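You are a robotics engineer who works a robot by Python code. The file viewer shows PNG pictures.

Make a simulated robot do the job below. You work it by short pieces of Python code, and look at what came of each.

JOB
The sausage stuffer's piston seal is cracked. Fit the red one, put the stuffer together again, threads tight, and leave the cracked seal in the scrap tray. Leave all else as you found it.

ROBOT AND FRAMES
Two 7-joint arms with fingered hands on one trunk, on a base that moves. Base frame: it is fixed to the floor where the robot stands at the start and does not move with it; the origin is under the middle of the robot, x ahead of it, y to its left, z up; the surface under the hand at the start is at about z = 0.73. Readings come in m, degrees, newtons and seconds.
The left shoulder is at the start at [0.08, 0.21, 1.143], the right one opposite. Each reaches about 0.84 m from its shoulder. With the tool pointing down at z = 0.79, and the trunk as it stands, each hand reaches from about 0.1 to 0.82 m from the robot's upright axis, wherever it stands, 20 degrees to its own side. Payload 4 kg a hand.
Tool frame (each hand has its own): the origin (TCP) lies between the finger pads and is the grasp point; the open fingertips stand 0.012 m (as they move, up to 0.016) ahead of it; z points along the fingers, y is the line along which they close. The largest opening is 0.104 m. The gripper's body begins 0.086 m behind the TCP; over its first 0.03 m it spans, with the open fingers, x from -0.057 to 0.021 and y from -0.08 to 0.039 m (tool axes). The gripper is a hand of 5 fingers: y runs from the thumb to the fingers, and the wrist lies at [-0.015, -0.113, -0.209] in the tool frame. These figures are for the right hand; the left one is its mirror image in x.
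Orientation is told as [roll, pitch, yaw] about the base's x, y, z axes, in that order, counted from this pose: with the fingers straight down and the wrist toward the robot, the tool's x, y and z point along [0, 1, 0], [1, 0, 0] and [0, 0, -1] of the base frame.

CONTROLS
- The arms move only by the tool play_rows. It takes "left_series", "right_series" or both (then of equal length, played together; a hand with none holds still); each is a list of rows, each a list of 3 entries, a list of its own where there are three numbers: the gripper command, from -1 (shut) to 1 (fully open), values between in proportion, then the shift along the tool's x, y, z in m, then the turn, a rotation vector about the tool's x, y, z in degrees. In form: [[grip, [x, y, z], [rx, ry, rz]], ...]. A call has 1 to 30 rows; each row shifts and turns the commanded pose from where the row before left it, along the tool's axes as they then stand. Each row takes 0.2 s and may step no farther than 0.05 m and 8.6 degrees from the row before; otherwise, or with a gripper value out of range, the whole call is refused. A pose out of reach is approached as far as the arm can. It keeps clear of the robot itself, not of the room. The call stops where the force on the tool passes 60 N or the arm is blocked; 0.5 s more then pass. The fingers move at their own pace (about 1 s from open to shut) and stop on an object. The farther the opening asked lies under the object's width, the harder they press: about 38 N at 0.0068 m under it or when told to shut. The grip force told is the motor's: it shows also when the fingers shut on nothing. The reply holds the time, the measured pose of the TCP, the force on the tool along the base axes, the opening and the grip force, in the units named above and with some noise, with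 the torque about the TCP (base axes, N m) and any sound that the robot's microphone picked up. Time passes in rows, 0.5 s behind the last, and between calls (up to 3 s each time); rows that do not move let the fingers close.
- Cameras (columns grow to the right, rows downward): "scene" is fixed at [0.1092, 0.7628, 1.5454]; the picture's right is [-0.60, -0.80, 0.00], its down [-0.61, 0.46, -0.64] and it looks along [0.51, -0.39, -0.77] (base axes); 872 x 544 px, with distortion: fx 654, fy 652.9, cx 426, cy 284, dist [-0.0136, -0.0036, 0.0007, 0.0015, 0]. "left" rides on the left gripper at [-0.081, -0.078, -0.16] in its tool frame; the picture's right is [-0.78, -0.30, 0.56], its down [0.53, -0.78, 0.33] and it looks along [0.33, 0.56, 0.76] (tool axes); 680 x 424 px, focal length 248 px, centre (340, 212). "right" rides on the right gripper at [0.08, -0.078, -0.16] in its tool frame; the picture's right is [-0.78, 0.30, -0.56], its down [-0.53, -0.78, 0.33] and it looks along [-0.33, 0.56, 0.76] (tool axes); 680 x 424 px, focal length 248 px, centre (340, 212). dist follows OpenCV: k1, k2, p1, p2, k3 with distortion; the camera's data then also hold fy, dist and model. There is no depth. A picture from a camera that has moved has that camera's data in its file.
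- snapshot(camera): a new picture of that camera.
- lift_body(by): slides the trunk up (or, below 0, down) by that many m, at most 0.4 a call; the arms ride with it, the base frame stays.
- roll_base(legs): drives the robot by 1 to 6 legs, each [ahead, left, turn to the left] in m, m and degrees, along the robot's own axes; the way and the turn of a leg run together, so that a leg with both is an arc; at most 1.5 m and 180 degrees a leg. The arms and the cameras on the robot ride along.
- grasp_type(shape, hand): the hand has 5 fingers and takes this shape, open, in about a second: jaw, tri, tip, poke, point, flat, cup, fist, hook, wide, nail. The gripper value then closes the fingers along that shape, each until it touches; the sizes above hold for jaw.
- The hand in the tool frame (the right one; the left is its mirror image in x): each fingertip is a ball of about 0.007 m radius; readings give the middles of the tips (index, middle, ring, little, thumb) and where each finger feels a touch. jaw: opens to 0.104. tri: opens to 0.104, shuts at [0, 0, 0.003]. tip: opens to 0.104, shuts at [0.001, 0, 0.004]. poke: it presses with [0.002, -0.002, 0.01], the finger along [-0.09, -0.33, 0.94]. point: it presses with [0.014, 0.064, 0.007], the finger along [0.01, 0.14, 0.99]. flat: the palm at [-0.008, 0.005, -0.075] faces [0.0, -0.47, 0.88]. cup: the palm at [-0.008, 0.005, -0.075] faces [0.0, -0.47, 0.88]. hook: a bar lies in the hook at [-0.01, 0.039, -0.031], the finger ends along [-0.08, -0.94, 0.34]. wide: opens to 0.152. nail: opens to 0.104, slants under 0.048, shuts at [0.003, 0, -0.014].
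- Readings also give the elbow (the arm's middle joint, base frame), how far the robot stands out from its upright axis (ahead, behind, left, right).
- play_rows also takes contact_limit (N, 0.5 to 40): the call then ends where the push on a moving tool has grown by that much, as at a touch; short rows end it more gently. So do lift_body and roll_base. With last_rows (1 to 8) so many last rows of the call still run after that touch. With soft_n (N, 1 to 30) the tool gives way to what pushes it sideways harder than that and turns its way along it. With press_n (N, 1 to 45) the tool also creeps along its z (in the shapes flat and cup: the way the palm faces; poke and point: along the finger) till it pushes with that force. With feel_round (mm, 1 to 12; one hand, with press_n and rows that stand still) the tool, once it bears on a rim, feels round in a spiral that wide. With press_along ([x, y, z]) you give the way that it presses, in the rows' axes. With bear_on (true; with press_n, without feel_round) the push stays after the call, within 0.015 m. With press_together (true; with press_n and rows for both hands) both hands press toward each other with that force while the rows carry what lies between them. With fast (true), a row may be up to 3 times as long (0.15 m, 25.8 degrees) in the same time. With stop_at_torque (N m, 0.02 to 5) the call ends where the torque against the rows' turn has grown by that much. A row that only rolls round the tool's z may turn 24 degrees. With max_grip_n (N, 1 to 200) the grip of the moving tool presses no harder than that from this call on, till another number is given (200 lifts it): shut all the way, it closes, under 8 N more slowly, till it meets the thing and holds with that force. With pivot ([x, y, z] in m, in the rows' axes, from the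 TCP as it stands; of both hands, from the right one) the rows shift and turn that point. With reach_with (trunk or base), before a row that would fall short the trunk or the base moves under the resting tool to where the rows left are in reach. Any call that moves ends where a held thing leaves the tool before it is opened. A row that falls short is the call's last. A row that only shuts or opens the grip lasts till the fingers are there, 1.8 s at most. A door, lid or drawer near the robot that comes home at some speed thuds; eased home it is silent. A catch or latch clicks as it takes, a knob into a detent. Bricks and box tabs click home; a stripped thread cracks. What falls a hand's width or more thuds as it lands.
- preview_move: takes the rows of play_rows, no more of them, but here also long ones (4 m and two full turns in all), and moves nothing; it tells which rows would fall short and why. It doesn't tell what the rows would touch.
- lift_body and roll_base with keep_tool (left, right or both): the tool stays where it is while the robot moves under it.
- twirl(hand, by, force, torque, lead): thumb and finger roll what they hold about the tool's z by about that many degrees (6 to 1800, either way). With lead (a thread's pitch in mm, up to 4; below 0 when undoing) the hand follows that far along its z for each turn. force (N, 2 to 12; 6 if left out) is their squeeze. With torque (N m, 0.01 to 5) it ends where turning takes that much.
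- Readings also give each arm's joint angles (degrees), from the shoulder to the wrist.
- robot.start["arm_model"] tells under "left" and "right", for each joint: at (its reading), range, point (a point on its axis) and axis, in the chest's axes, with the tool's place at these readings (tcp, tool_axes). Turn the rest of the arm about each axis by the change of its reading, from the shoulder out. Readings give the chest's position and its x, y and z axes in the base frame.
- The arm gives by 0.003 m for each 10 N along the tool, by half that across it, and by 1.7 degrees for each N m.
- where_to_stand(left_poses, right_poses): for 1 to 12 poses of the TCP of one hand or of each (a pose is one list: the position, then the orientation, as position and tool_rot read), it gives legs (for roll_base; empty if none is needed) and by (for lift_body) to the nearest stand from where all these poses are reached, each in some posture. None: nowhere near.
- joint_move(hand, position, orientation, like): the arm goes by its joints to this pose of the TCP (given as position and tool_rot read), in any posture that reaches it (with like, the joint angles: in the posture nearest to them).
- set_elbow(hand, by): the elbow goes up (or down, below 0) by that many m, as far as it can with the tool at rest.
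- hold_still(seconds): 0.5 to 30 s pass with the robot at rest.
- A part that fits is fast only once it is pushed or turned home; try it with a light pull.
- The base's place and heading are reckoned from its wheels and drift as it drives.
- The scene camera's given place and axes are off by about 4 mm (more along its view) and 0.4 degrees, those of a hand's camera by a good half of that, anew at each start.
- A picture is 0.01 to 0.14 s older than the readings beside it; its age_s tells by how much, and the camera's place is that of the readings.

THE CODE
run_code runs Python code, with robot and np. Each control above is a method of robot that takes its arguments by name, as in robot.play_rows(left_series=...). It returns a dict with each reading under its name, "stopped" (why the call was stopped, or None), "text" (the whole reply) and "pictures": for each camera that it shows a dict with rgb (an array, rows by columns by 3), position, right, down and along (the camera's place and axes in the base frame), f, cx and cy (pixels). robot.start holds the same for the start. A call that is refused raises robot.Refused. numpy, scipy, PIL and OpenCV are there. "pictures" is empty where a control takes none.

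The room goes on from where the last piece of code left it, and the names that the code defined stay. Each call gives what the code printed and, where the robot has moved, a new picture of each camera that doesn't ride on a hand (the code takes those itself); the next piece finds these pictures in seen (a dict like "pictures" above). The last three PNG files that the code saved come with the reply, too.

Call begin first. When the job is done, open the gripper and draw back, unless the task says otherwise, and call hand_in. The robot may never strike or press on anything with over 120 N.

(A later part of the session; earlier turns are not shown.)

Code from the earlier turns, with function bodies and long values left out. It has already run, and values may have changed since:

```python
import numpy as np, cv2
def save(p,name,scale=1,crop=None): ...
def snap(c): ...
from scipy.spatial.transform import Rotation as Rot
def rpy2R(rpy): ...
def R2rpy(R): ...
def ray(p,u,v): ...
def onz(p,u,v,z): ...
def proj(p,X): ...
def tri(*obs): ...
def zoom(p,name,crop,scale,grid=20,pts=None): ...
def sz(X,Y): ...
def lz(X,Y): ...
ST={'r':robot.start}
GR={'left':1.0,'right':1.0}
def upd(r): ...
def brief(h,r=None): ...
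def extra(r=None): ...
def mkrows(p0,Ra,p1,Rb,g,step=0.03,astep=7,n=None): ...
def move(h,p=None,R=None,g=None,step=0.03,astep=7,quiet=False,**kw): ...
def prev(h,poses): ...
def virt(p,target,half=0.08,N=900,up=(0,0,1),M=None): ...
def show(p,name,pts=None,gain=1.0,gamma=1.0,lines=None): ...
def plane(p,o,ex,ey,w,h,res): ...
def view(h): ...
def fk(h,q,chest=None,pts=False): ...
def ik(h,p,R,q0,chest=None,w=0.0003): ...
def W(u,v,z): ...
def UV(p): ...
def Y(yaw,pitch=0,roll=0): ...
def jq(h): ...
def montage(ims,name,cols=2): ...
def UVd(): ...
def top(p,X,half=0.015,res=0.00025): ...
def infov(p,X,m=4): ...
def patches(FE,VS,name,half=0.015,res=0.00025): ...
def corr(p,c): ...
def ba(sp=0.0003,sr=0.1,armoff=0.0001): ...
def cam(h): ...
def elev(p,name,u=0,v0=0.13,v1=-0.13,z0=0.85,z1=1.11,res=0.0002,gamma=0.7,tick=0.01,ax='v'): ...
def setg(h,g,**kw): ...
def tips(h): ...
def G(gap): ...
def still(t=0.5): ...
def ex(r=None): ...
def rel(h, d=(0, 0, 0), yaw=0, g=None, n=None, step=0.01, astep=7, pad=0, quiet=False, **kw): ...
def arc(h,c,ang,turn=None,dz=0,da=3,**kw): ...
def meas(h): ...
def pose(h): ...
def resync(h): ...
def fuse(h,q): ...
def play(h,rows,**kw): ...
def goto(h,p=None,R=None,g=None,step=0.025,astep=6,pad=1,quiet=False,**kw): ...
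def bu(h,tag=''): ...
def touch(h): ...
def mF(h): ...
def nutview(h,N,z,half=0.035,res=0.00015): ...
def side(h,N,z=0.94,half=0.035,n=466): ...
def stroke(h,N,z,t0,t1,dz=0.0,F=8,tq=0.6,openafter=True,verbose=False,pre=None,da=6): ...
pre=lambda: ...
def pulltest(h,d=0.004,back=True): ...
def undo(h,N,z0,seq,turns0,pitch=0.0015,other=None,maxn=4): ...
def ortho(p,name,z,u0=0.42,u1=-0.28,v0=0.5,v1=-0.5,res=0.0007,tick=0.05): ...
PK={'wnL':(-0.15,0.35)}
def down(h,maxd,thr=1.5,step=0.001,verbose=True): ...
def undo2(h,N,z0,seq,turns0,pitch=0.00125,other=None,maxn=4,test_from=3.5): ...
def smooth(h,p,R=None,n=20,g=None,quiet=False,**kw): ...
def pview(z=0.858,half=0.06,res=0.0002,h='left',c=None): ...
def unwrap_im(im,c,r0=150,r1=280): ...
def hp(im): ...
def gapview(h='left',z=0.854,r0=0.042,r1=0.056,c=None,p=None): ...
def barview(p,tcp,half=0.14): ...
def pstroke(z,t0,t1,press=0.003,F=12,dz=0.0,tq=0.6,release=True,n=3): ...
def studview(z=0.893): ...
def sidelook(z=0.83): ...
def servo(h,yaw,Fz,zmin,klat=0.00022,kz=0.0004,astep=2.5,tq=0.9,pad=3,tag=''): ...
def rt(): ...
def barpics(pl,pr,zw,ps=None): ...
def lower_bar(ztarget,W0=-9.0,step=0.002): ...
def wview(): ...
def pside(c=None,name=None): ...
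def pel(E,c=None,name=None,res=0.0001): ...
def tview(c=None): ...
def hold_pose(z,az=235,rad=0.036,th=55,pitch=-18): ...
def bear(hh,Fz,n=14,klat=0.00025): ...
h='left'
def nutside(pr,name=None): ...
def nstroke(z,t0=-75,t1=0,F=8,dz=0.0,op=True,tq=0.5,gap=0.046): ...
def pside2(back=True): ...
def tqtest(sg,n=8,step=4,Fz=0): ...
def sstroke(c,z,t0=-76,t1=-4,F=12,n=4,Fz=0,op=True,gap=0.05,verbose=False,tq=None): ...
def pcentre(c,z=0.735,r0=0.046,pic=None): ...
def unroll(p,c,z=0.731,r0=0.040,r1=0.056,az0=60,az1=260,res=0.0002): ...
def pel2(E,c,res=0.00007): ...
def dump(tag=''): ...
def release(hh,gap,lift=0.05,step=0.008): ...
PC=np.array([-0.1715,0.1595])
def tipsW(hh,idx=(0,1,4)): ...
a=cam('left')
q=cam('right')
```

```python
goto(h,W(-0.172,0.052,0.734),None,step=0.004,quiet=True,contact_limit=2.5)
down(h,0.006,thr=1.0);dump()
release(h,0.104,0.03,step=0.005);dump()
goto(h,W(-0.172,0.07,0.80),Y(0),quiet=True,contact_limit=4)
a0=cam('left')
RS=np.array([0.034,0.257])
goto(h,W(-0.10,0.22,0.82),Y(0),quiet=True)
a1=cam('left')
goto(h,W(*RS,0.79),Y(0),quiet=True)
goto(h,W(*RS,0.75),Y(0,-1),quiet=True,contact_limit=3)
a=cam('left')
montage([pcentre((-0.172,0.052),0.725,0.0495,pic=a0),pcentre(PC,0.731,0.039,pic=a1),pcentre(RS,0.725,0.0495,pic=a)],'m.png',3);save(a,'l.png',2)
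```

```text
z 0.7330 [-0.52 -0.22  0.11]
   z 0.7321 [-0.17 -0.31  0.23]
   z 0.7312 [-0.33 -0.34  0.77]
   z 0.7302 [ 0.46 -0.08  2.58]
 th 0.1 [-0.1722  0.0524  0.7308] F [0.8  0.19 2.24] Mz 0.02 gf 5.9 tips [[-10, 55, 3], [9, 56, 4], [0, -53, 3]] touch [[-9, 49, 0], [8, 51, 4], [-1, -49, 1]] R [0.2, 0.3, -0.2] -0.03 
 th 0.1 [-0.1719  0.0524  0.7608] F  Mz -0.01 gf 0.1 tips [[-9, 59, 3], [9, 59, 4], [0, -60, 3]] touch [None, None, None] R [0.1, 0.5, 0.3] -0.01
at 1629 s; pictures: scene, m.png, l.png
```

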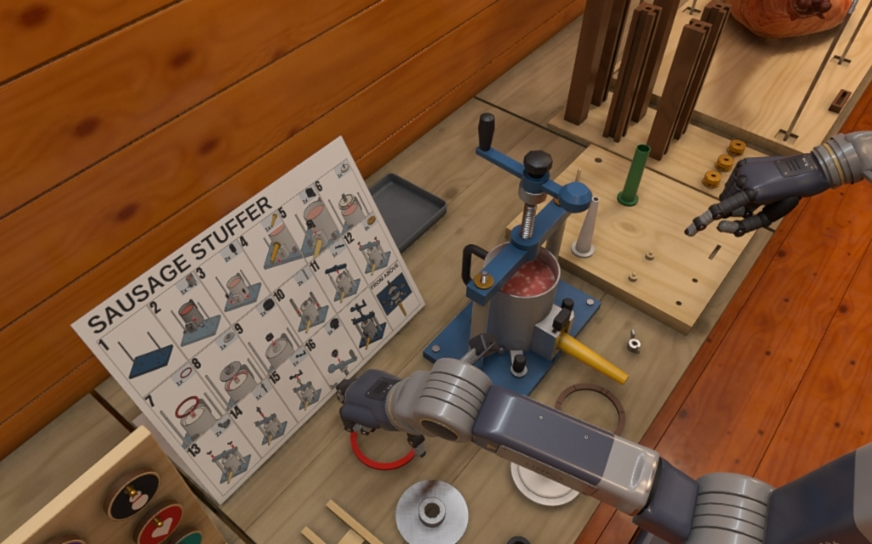

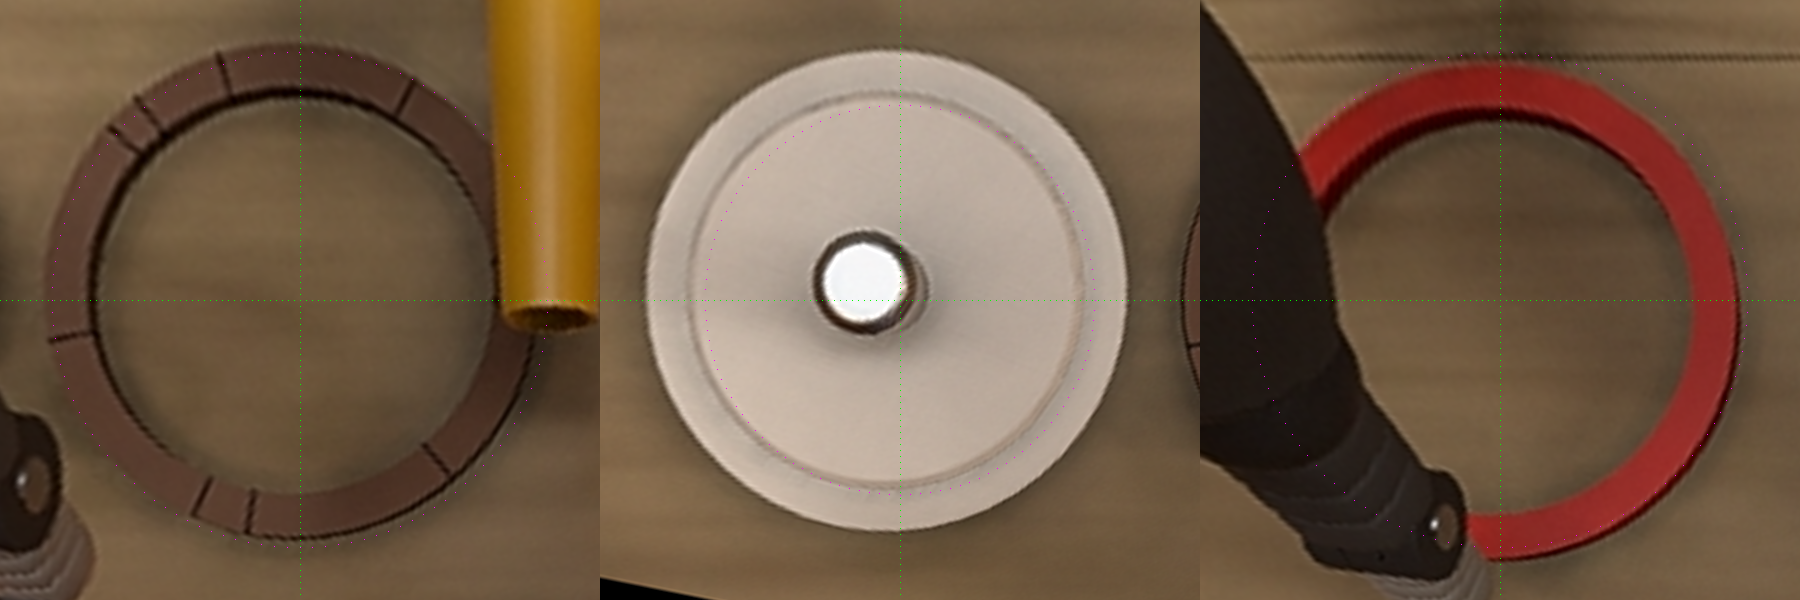

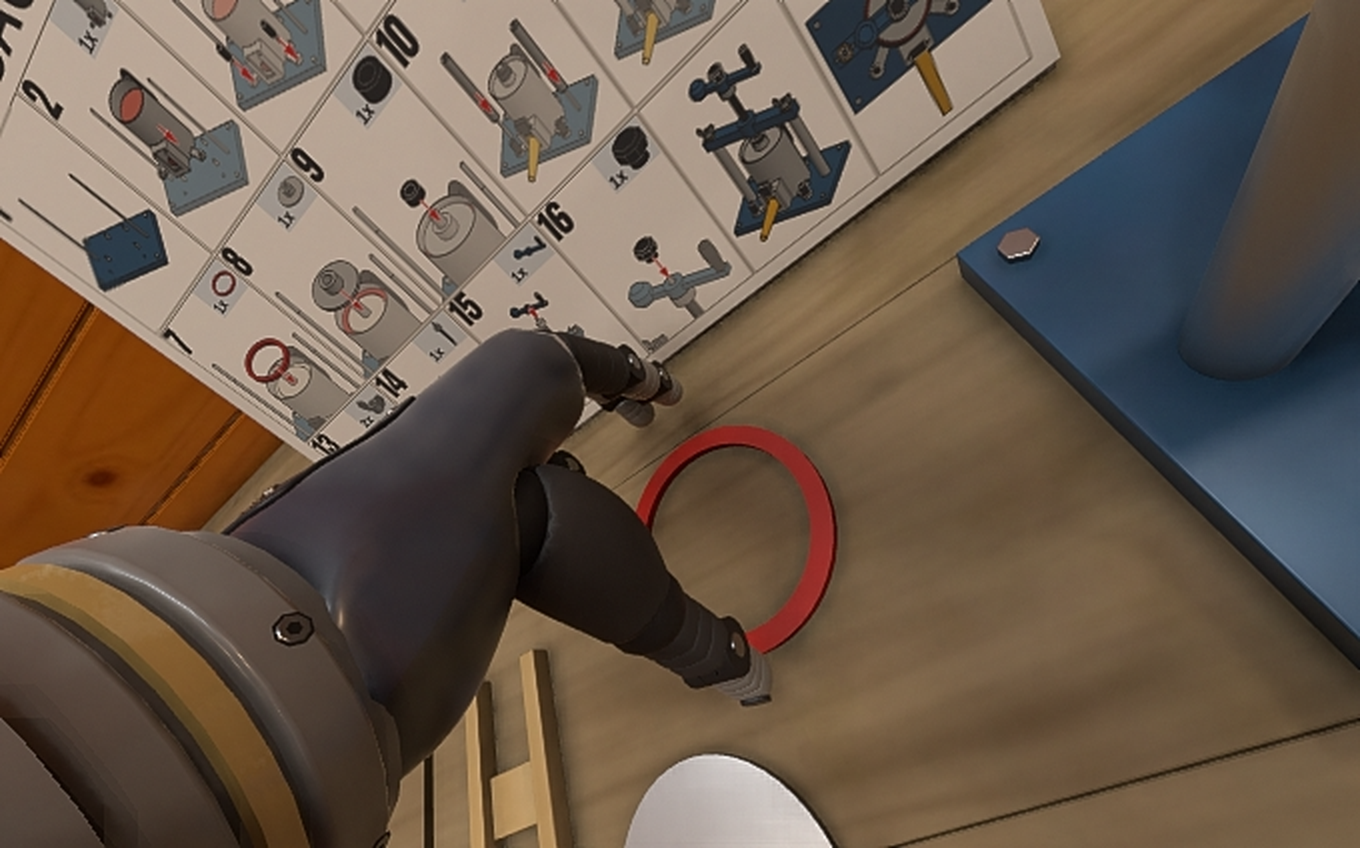

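```python
PK['old']=(-0.171,0.053)
RS=np.array([0.0322,0.2578])
goto(h,W(*RS,0.736),Y(0,-0.8),g=1,quiet=True,contact_limit=2.5)
down(h,0.010,thr=2.0,verbose=False);dump();print([UV(t) for t in tipsW(h)])
setg(h,-1,max_grip_n=5);still(1.0);dump();print([UV(t) for t in tipsW(h)])
for i in range(4):
    rel(h,(0,0,0.002),n=2,pad=3,quiet=True);dump()
    if mF(h)[2]<-3 or ST['r']['stopped']:break
a=cam('left');s=snap('scene')
montage([virt(a,W(*RS,0.73),half=0.075,N=800)['rgb'],virt(s,W(*RS,0.73),half=0.075,N=800)['rgb']],'m.png',2)
```

```text
th -0.0 [0.0329 0.2577 0.7296] F [-0.31 -0.06  2.38] Mz -0.01 gf 0.1 tips [[-9, 59, 3], [9, 58, 4], [0, -60, 3]] touch [None, [11, 62, 11], None] R [-0.1, -0.1, 0.4] 0.0 
[array([0.0917, 0.2485, 0.7276]), array([0.0914, 0.2664, 0.7268]), array([-0.027 ,  0.258 ,  0.7258])]
 th 0.1 [0.0324 0.2581 0.7305] F [-0.4  -0.37  3.92] Mz 0.0 gf 4.8 tips [[-9, 52, 5], [9, 52, 5], [0, -54, 3]] touch [[-7, 47, 7], [10, 50, 9], [0, -49, 6]] R [-0.5, -0.3, 0.2] -0.04 
[array([0.0846, 0.2492, 0.7266]), array([0.0842, 0.2676, 0.7267]), array([-0.0212,  0.2579,  0.7265])]
 th 0.1 [0.0321 0.2572 0.7317] F [-0.42  0.43  1.42] Mz -0.02 gf 4.9 tips [[-9, 52, 5], [9, 52, 5], [0, -54, 3]] touch [[-7, 48, 7], [10, 49, 7], [1, -49, 6]] R [-0.1, 0.0, -0.1] -0.01 
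 th -0.0 [0.0325 0.2581 0.7337] F [-1.2  -0.01  2.55] Mz -0.02 gf 5.0 tips [[-9, 51, 5], [9, 50, 4], [0, -51, 3]] touch [[-8, 48, 10], [10, 48, 9], [0, -47, 9]] R [0.1, 0.9, 0.0] 0.0 
 th -0.0 [0.0329 0.2579 0.7344] F [-0.83 -0.08  2.28] Mz -0.01 gf 4.9 tips [[-9, 46, 6], [9, 48, 4], [1, -46, 4]] touch [[-9, 46, 11], [4, 49, 10], [0, -46, 9]] R [-0.1, 0.4, -0.2] 0.02 
 l uvz [0.0327 0.2571 0.7385] d [0. 0. 0.] rp [ 0.1 -0.6] th -0.0 F [-0.2 -0.1  2.1] M [-0.    0.04 -0.01] gap 0.0712 gf 5.1 STOP stopped in row 4 (left hand): the held thing left the tool; the commanded pose is now the measured one
  > left_mean force: [-0.39, -0.33, 0.76]
  > left_touch: [-, -, -, -, [-0.0035, -0.0452, 0.0119]]
  > right_mean force: [0.44, -0.58, 0.01]
  > stopped in row 4 (left hand): the held thing left the tool; the commanded pose is now the measured one
 th -0.0 [0.0327 0.2571 0.7385] F [-0.46 -0.23  0.76] Mz -0.01 gf 5.1 tips [[-9, 42, 5], [10, 42, 4], [0, -39, 4]] touch [None, None, [-4, -45, 12]] R [0.1, 0.1, 0.5] -0.02 stopped in row 4 (left hand): the held thing left the tool; the commanded pose is now the measured one
at 1645 s; pictures: scene, m.png
```

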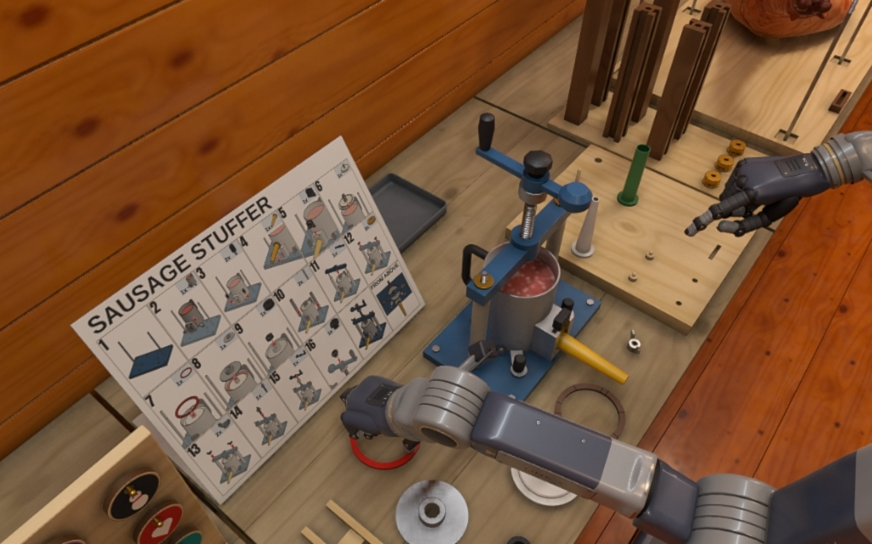

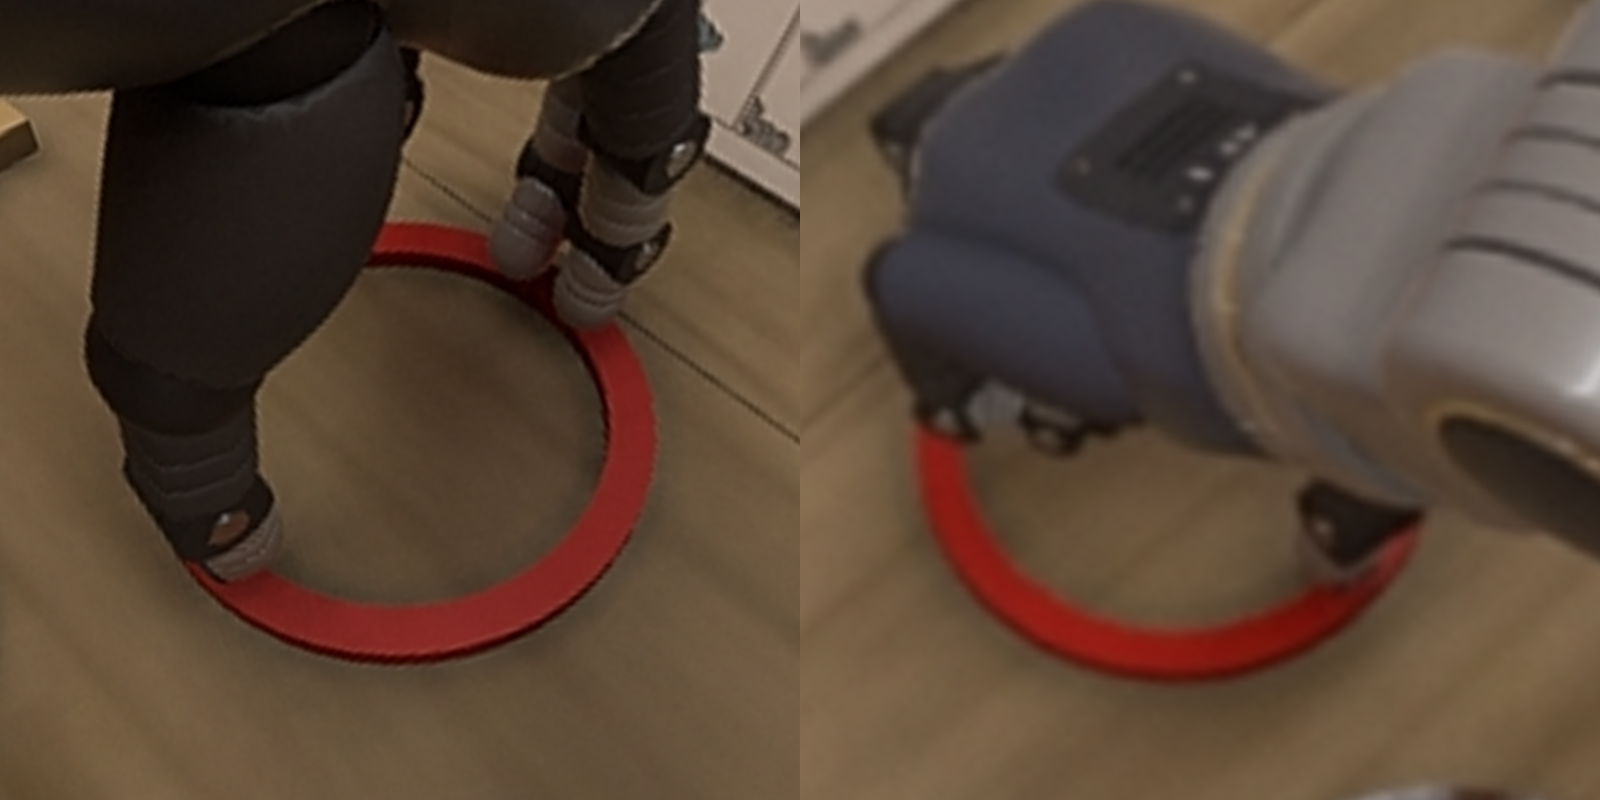

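```python
release(h,0.09,0.05)
goto(h,W(-0.06,0.22,0.83),Y(0),quiet=True)
upd(robot.grasp_type(shape='nail',hand='left'));GR[h]=1;resync(h)
for gp in (0.04,0.03,0.02,0.009):
    setg(h,G(gp),max_grip_n=5);still(0.6);print(gp,ST['r']['left_finger_gap'],ST['r']['left_fingertips'])
goto(h,W(-0.17,0.10,0.84),Y(0),quiet=True)
q=cam('right');a=cam('left')
c=UV(meas(h)[0])
im=elev(q,None,u=c[1],v0=c[0]+0.08,v1=c[0]-0.08,z0=0.81,z1=0.93,res=0.0002,ax='u')
montage([im,virt(a,meas(h)[0],half=0.07,N=600)['rgb']],'m.png',2)
```

```text
0.04 0.0407 [[-0.0012, 0.0272, -0.0138], [0.0094, -0.0041, -0.0474], [0.0248, -0.0069, -0.0552], [0.037, -0.0083, -0.0619], [-0.0023, -0.0286, -0.0147]]
0.03 0.0301 [[-0.0016, 0.0217, -0.0147], [0.0089, -0.004, -0.0464], [0.0248, -0.0069, -0.0552], [0.0366, -0.0085, -0.0624], [-0.0005, -0.0227, -0.0146]]
0.02 0.0199 [[-0.0029, 0.0167, -0.0123], [0.0091, -0.0043, -0.0484], [0.0248, -0.0069, -0.0552], [0.036, -0.0082, -0.0623], [-0.0019, -0.0181, -0.0151]]
0.009 0.0095 [[-0.0036, 0.0122, -0.0136], [0.0093, -0.0038, -0.0457], [0.0246, -0.007, -0.0554], [0.0371, -0.0086, -0.0622], [-0.002, -0.0133, -0.0145]]
at 1662 s; pictures: scene, m.png
```

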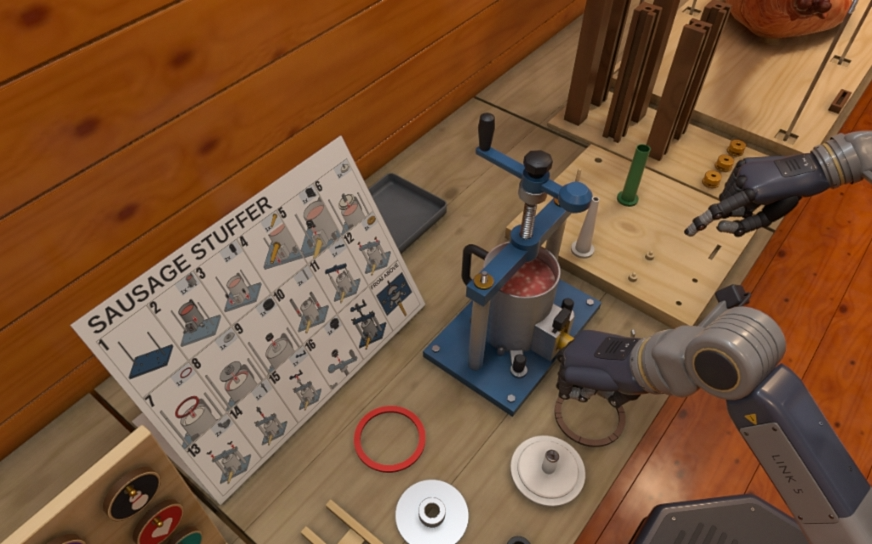

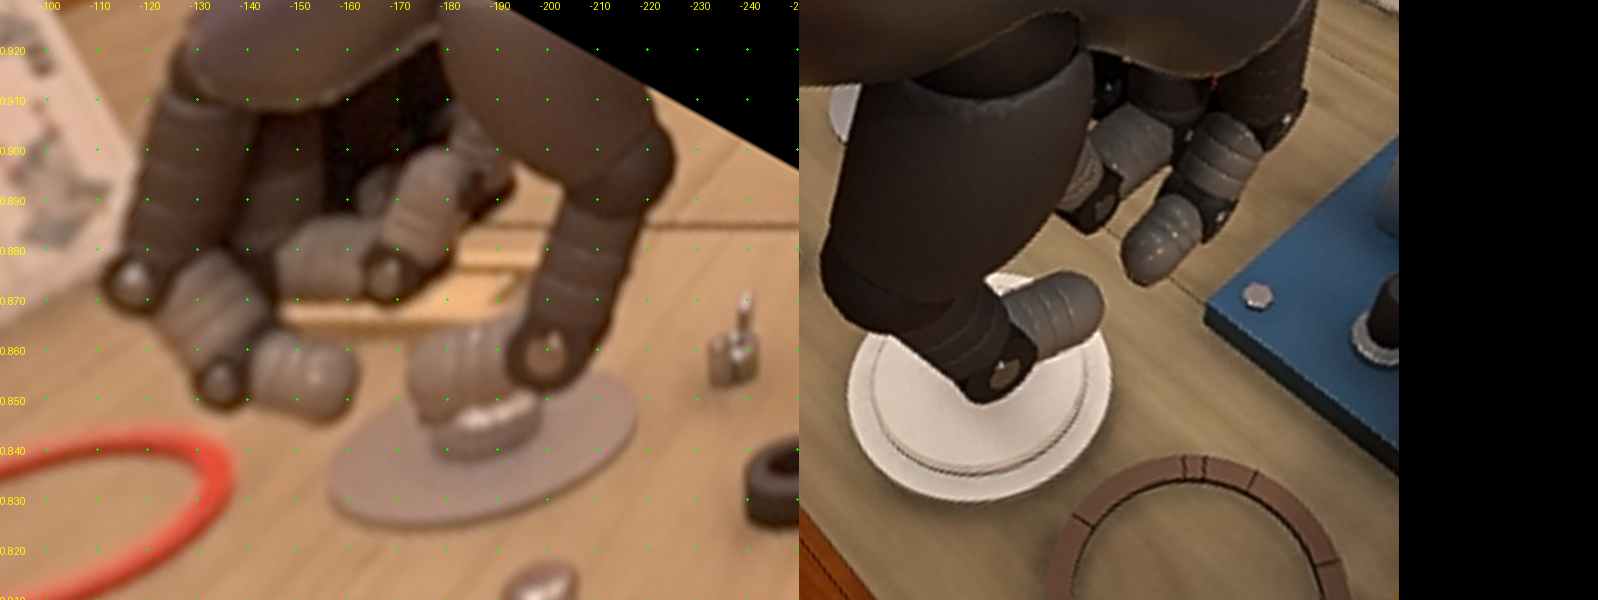

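```python
def fitcircle(p,c,z,r0,band=0.006,pol=1,az=None,ch=None,plot=None):
    U_,V_=UVd();c=np.array(c,float)
    img=p['rgb'].astype(np.float32)
    f=ch(img) if ch else img.mean(2)
    for it in range(2):
        A=np.radians(np.arange(0,360,4) if az is None else az);rr=np.arange(r0-band,r0+band,0.0001)
        X=W(c[0],c[1],z)+(rr[None,:]*np.cos(A)[:,None])[...,None]*U_+(rr[None,:]*np.sin(A)[:,None])[...,None]*V_
        uv=proj(p,X.reshape(-1,3)).reshape(X.shape[:2]+(2,)).astype(np.float32)
        S=cv2.remap(f,uv[...,0],uv[...,1],cv2.INTER_CUBIC)
        from scipy.ndimage import gaussian_filter1d
        D=-pol*gaussian_filter1d(S,3,axis=1,order=1);k=D.argmax(1);w=D.max(1)
        P=c+rr[k][:,None]*np.c_[np.cos(A),np.sin(A)];ok=w>0.35*np.median(np.sort(w)[len(w)//2:])
        from scipy.optimize import least_squares
        s=least_squares(lambda x:np.hypot(*(P[ok]-x[:2]).T)-x[2],[c[0],c[1],r0],loss='cauchy',f_scale=0.0003,x_scale=0.001)
        c=s.x[:2];res=s.fun
    print('circle',c.round(4),'R %.4f'%s.x[2],'n',int((np.abs(res)<0.0005).sum()),'/',len(A))
    return c
red=lambda im:(im[...,0]-im[...,1]*1.3)/(im[...,0]+20)*200
goto(h,W(-0.05,0.22,0.83),Y(0),g=G(0.022),quiet=True)
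goto(h,W(0.02,0.22,0.80),Y(-80),quiet=True,contact_limit=6) if False else goto(h,W(-0.02,0.22,0.82),Y(-80),quiet=True,astep=8)
goto(h,W(0.037,0.21,0.77),Y(-80),quiet=True)
a=cam('left');save(a,'l.png',2)
c1=fitcircle(a,(0.029,0.255),0.725,0.0495,ch=red)
c2=fitcircle(a,(-0.087,0.303),0.724,0.046)
montage([pcentre(c1,0.725,0.0495,pic=a),pcentre(c2,0.724,0.046,pic=a)],'m.png',2);jq(h)
```

```text
circle [0.0241 0.259 ] R 0.0491 n 77 / 90
circle [-0.0862  0.3058] R 0.0457 n 43 / 90
  q [17.2, 56.9, -3.7, 25.0, 40.1, -87.0, -99.8] elbow [-0.2558  0.2439  1.0035]
at 1668 s; pictures: scene, l.png, m.png
```

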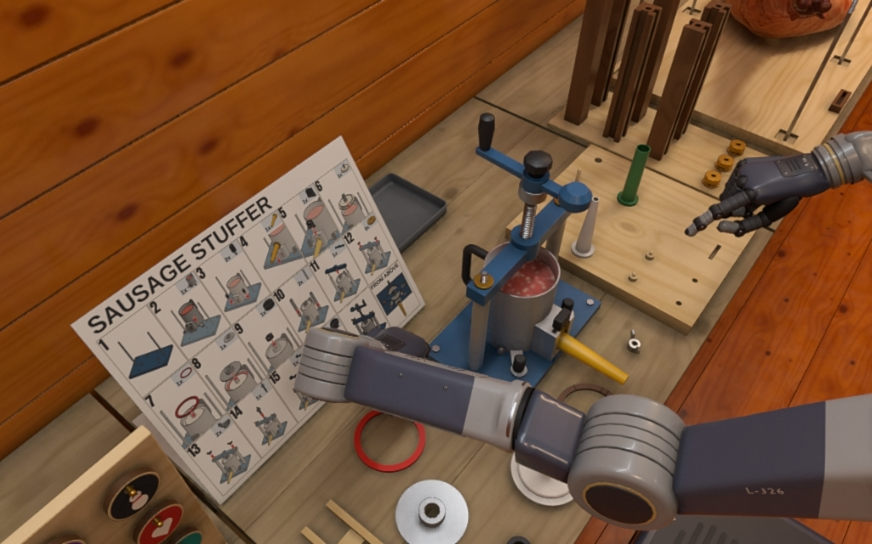

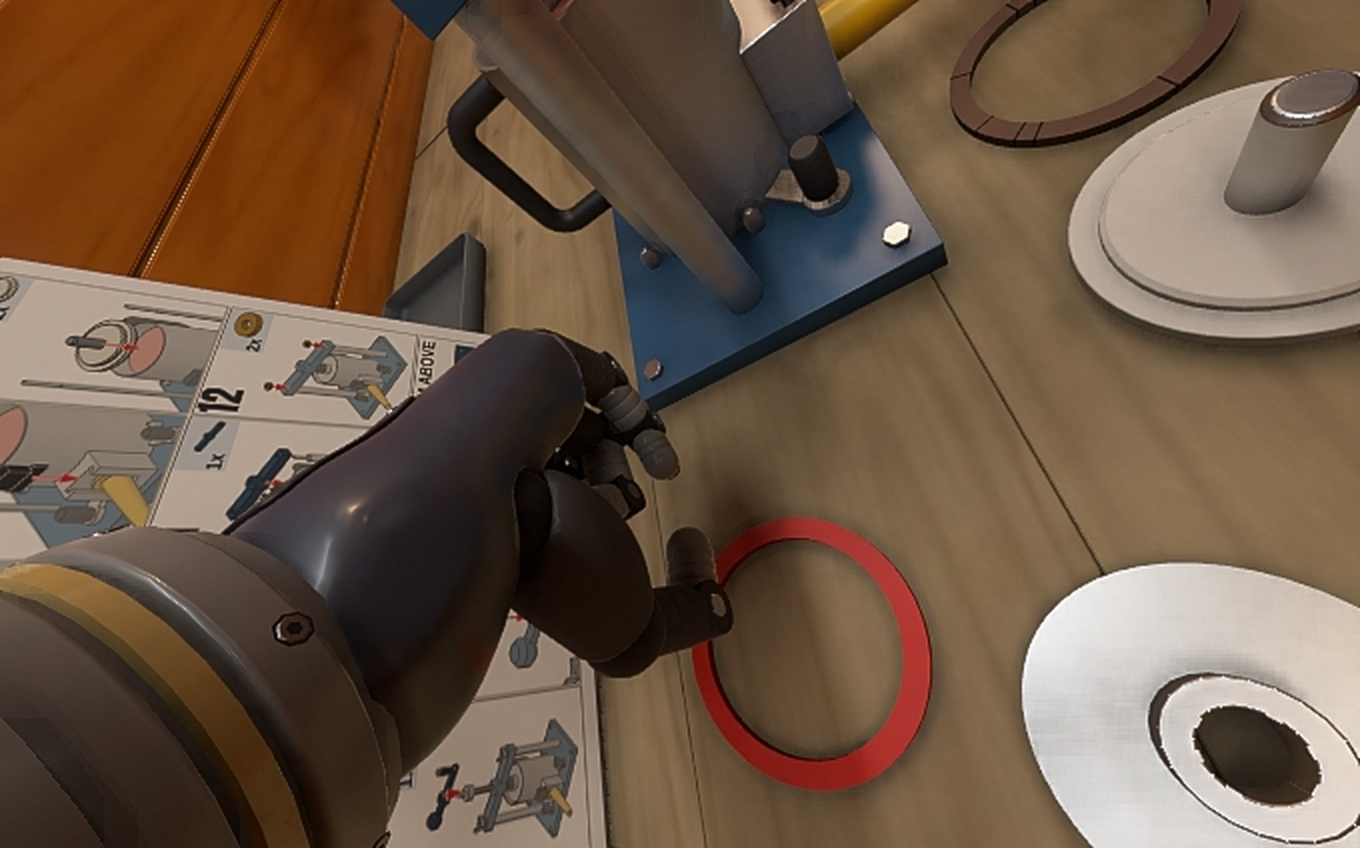

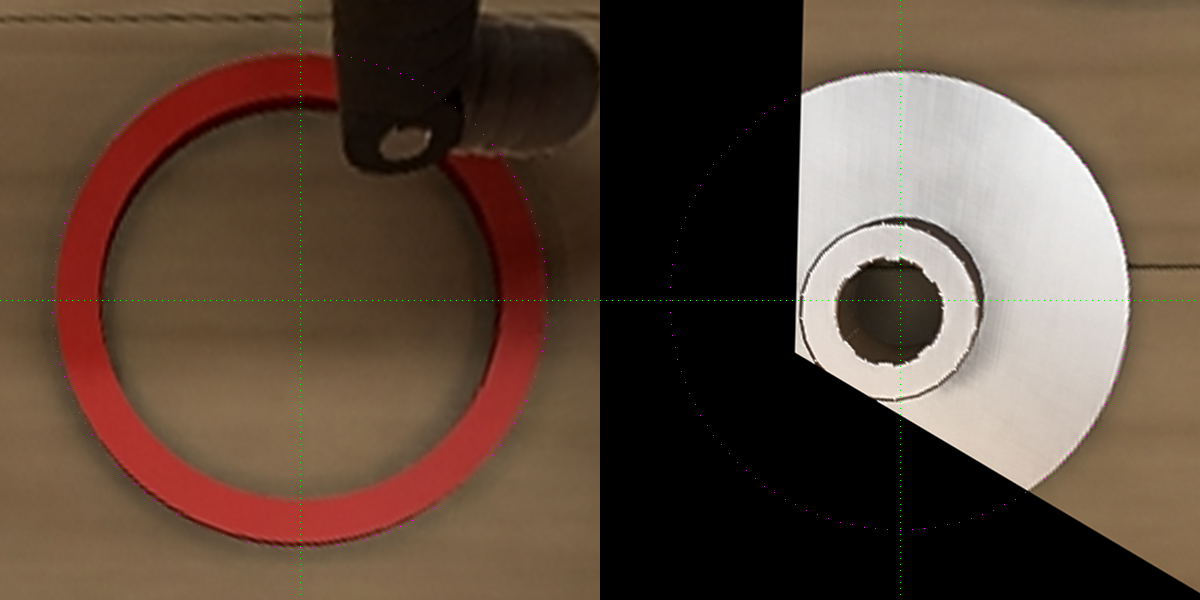

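```python
def nailpose(hh,c,az,z,rad=0.0445,th=None):
    th=az if th is None else th
    R=Y(th);off=np.array([-0.002 if hh=='left' else 0.002,-0.0005,0])
    return W(c[0]+rad*np.cos(np.radians(az)),c[1]+rad*np.sin(np.radians(az)),z)-R@off,R
RS=np.array([0.0241,0.2578])
p,R=nailpose(h,RS,-45,0.74);goto(h,p,R,g=G(0.021),quiet=True)
p,R=nailpose(h,RS,-45,0.7235);goto(h,p,R,quiet=True,contact_limit=2.5)
a=cam('left');c1=fitcircle(a,RS,0.725,0.049,ch=red);print([UV(t) for t in tipsW(h,(0,4))])
show(virt(a,p+np.array([0,0,0.005]),half=0.04,N=700),'m.png',pts=np.array(tipsW(h,(0,4))))
```

```text
circle [0.0234 0.2576] R 0.0494 n 73 / 90
[array([0.0699, 0.2115, 0.7368]), array([0.0447, 0.237 , 0.7398])]
at 1671 s; pictures: scene, m.png
```

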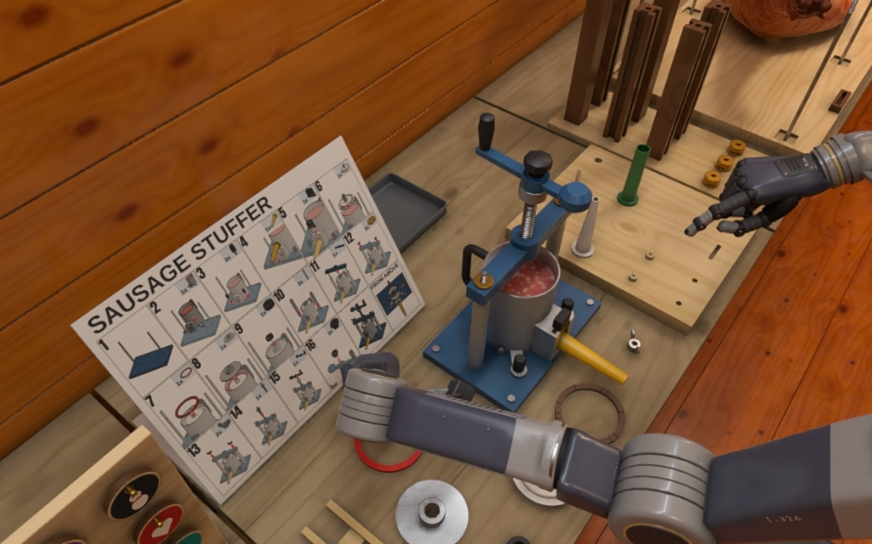

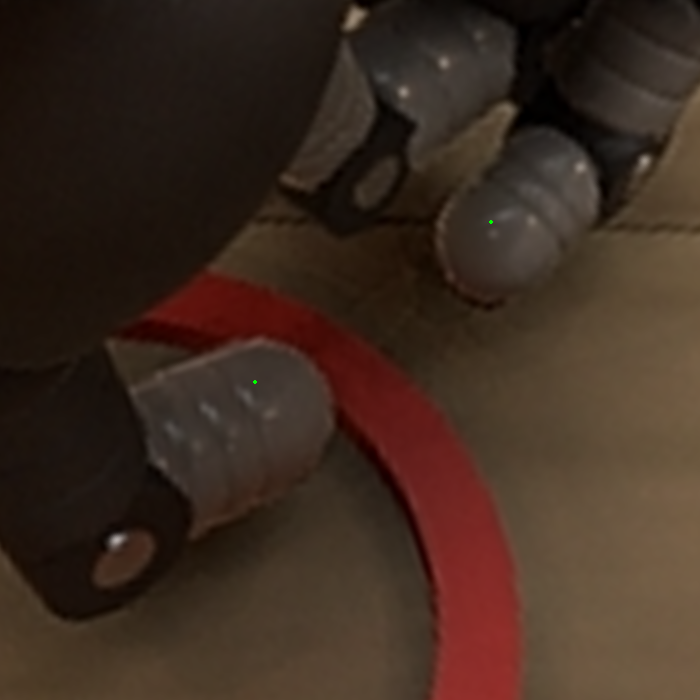

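```python
RS=np.array([0.0234,0.2576])
p,R=nailpose(h,RS,-45,0.7185,rad=0.0432);goto(h,p,R,quiet=True,contact_limit=2.5);print([UV(t) for t in tipsW(h,(0,4))])
g=GR[h];Z=[0,0,0]
r=play(h,[[g,Z,Z]]*8,press_n=3);dump()
r=play(h,[[-1,Z,Z]]*5,press_n=3,max_grip_n=5);dump();print(r['left_finger_gap'],[UV(t) for t in tipsW(h,(0,4))])
r=rel(h,(0,0,0.024),step=0.008,pad=2,quiet=True);dump();print(r['left_finger_gap'])
a=cam('left');s=snap('scene');q=cam('right')
save(a,'l.png',2)
```

```text
[array([0.0653, 0.2128, 0.7308]), array([0.0401, 0.2382, 0.7338])]
 th -45.1 [0.056  0.2284 0.7127] F [ 0.08 -0.51  1.23] Mz -0.01 gf 0.1 tips [[-3, 18, -14], [9, -4, -46], [-3, -18, -16]] touch [[-7, 14, -7], None, None] R [0.0, -0.1, 0.2] 0.0 
 th -45.1 [0.0562 0.2287 0.7127] F [ 0.74 -1.07  3.05] Mz 0.0 gf 5.5 tips [[-4, 8, -14], [9, -4, -56], [-3, -11, -15]] touch [[-2, 6, -9], None, [-2, -5, -12]] R [0.2, -0.6, -0.1] 0.01 
0.0051 [array([0.0586, 0.2202, 0.7265]), array([0.0464, 0.2345, 0.728 ])]
 th -45.1 [0.0532 0.2269 0.7352] F [-0.28 -0.2  -0.03] Mz 0.01 gf 5.0 tips [[-4, 8, -14], [10, -3, -57], [-3, -11, -15]] touch [[0, 2, -8], None, [0, -6, -8]] R [-0.4, -0.6, 1.1] -0.03 
0.0035
at 1677 s; pictures: scene, l.png
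```

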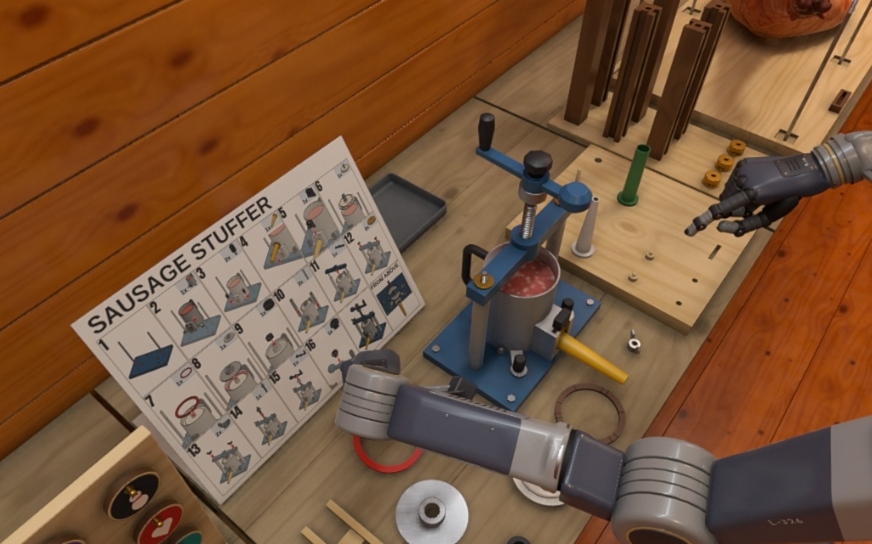

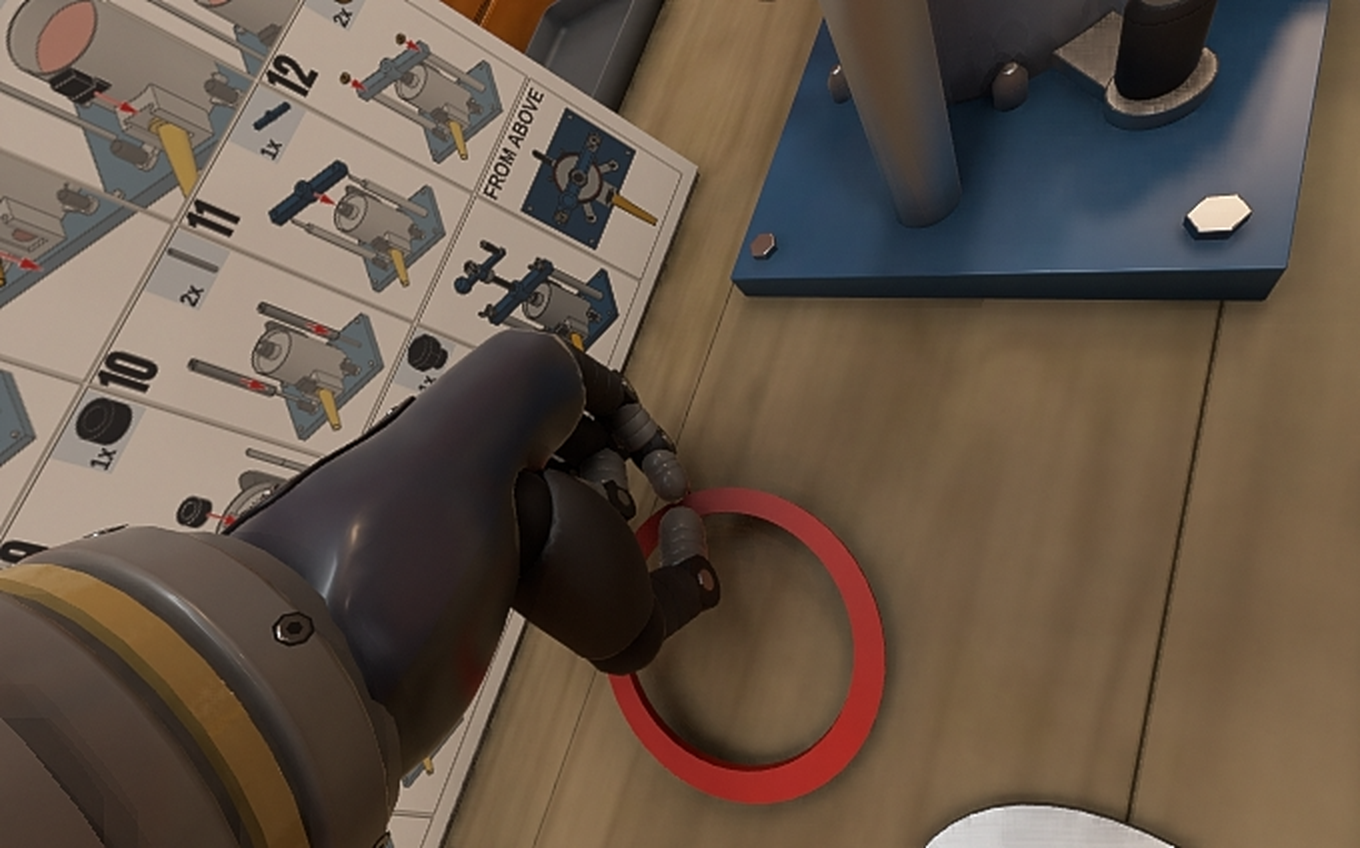

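```python
from scipy.optimize import least_squares
def redmask(p):
    im=p['rgb'].astype(np.float32);return (im[...,0]-1.0*np.maximum(im[...,1],im[...,2]))/(im[...,0]+15)
def ringpts(x,Ro=0.0493,Ri=0.0403,t=0.005,n=180):
    A=np.linspace(0,2*np.pi,n,endpoint=False);Rm=Rot.from_rotvec([x[3],x[4],0]).as_matrix()
    f=lambda r,z:(np.c_[r*np.cos(A),r*np.sin(A),np.full(n,z)]@Rm.T)+x[:3]
    return f(Ro,t/2),f(Ro,-t/2),f(Ri,t/2),f(Ri,-t/2)
def ringfit(p,x0,name=None,thr=0.5):
    from scipy.spatial import cKDTree
    from matplotlib.path import Path
    return None
def ringfit(p,x0,name=None,thr=0.45):
    im=p['rgb'].astype(np.float32);m=redmask(p)
    S=4;mm=cv2.resize(m,None,fx=S,fy=S,interpolation=cv2.INTER_CUBIC)>thr
    c=proj(p,np.array([x0[:3]]))[0]*S;rad=np.abs(proj(p,ringpts(x0)[0])*S-c).max()*1.35
    yy,xx=np.mgrid[:mm.shape[0],:mm.shape[1]];mm&=np.hypot(xx-c[0],yy-c[1])<rad
    cs,_=cv2.findContours(mm.astype(np.uint8),cv2.RETR_LIST,cv2.CHAIN_APPROX_NONE)
    P=np.vstack([k[:,0,:] for k in cs if len(k)>150])[::3];P=(P+0.5)/S-0.5
    def sd(poly,P): return np.array([cv2.pointPolygonTest(poly,(float(a),float(b)),True) for a,b in P])
    def res(x):
        o1,o2,i1,i2=[proj(p,k).astype(np.float32) for k in ringpts(x,n=90)]
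        do=np.maximum(sd(o1,P),sd(o2,P));di=np.minimum(sd(i1,P),sd(i2,P))
        return np.where(np.abs(do)<np.abs(di),do,di)
    x=np.array(x0,float)
    for fs in (6,2,0.5):
        s=least_squares(res,x,loss='cauchy',f_scale=fs,x_scale=[1e-3]*3+[0.02]*2,diff_step=None,jac=lambda x:np.array([(res(x+d)-res(x-d))/(2*np.linalg.norm(d)) for d in np.diag([2e-4]*3+[4e-3]*2)]).T);x=s.x
    nrm=Rot.from_rotvec([x[3],x[4],0]).as_matrix()[:,2];U_,V_=UVd()
    print('ring',UV(x[:3]),'normal uv deg',np.degrees([nrm@U_,nrm@V_]).round(1),'inl %d/%d'%((np.abs(s.fun)<0.6).sum(),len(P)))
    if name: show(virt(p,x[:3],half=0.07,N=700),name,pts=np.vstack([ringpts(x,n=60)[i] for i in (0,2)]))
    return x
xr=ringfit(a,np.r_[W(0.022,0.257,0.735),0,0],'m.png')
```

```text
ring [0.024  0.2615 0.7319] normal uv deg [-13.7   3.7] inl 708/941
at 1677 s; pictures: m.png
```

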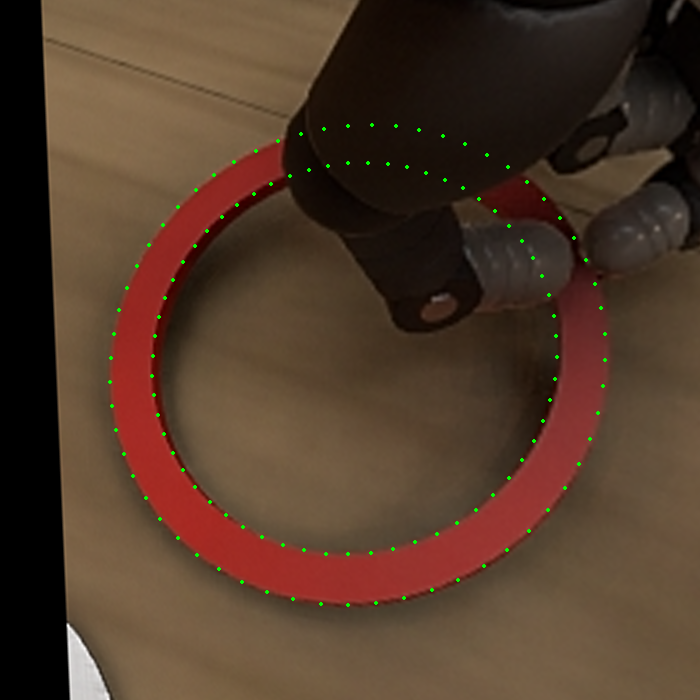

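```python
r=rel(h,(0,0,0.012),step=0.004,pad=2,quiet=True);dump();print(r['left_finger_gap'])
a=cam('left');x0=xr.copy();x0[2]+=0.008
xr=ringfit(a,x0,'m.png')
```

```text
th -45.1 [0.0561 0.2289 0.747 ] F [0.13 0.47 0.25] Mz 0.0 gf 5.3 tips [[-4, 8, -14], [10, -3, -57], [-3, -11, -15]] touch [[0, 2, -9], None, [-1, -6, -8]] R [-0.1, 0.0, 0.6] 0.01 
0.0034
ring [0.0231 0.2596 0.7416] normal uv deg [-17.1   5.6] inl 701/903
at 1678 s; pictures: scene, m.png
```

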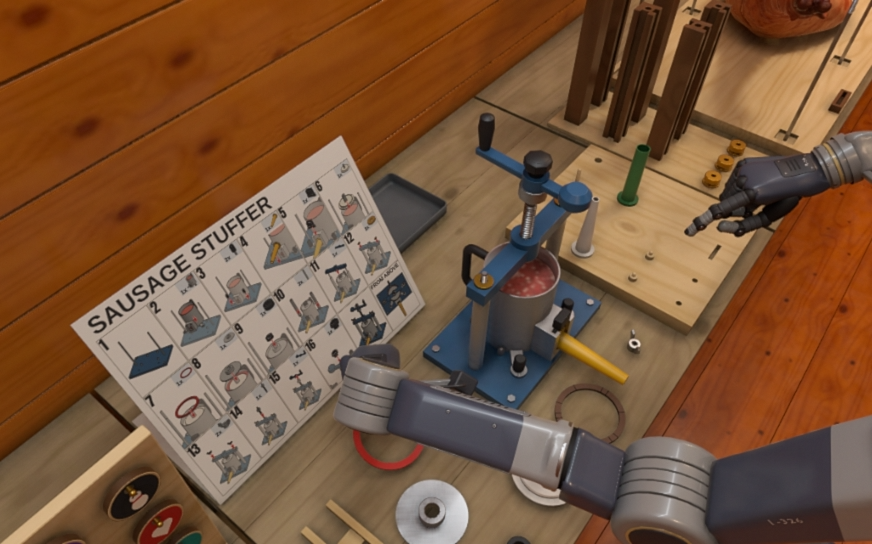

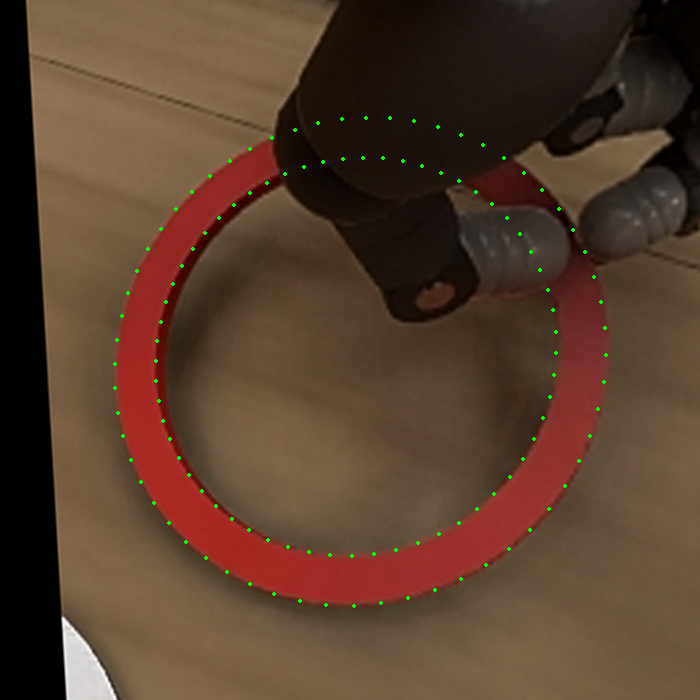

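```python
PL=np.array([-0.0862,0.3045])
def inhand(x,hh='left'):
    p,R=meas(hh);return R.T@(x[:3]-p),R.T@Rot.from_rotvec([x[3],x[4],0]).as_matrix()[:,2]
def predict(ih,hh='left'):
    p,R=meas(hh);n=R@ih[1];ax=np.cross([0,0,1],n);ax=ax/(np.linalg.norm(ax)+1e-9)*np.arccos(n[2])
    return np.r_[p+R@ih[0],ax[:2]]
ih=inhand(xr)
rel(h,(0,0,0.025),step=0.008,quiet=True)
p,R=nailpose(h,PL,-80,0.772,rad=0.058)
smooth(h,p,R,n=14,quiet=True);dump()
a=cam('left');xr=ringfit(a,predict(ih),'m.png');ih=inhand(xr)
c2=fitcircle(a,PL,0.724,0.046);save(a,'l.png',2)
```

```text
th -79.6 [-0.0755  0.2474  0.7736] F  Mz 0.01 gf 5.1 tips [[-4, 8, -14], [10, -3, -57], [-3, -11, -15]] touch [[0, 1, -7], None, [1, -6, -7]] R [-0.4, 0.7, 0.0] 0.0 
ring [-0.0819  0.2912  0.765 ] normal uv deg [-12.1  11.8] inl 546/907
circle [-0.0857  0.3064] R 0.0459 n 40 / 90
at 1682 s; pictures: scene, m.png, l.png
```

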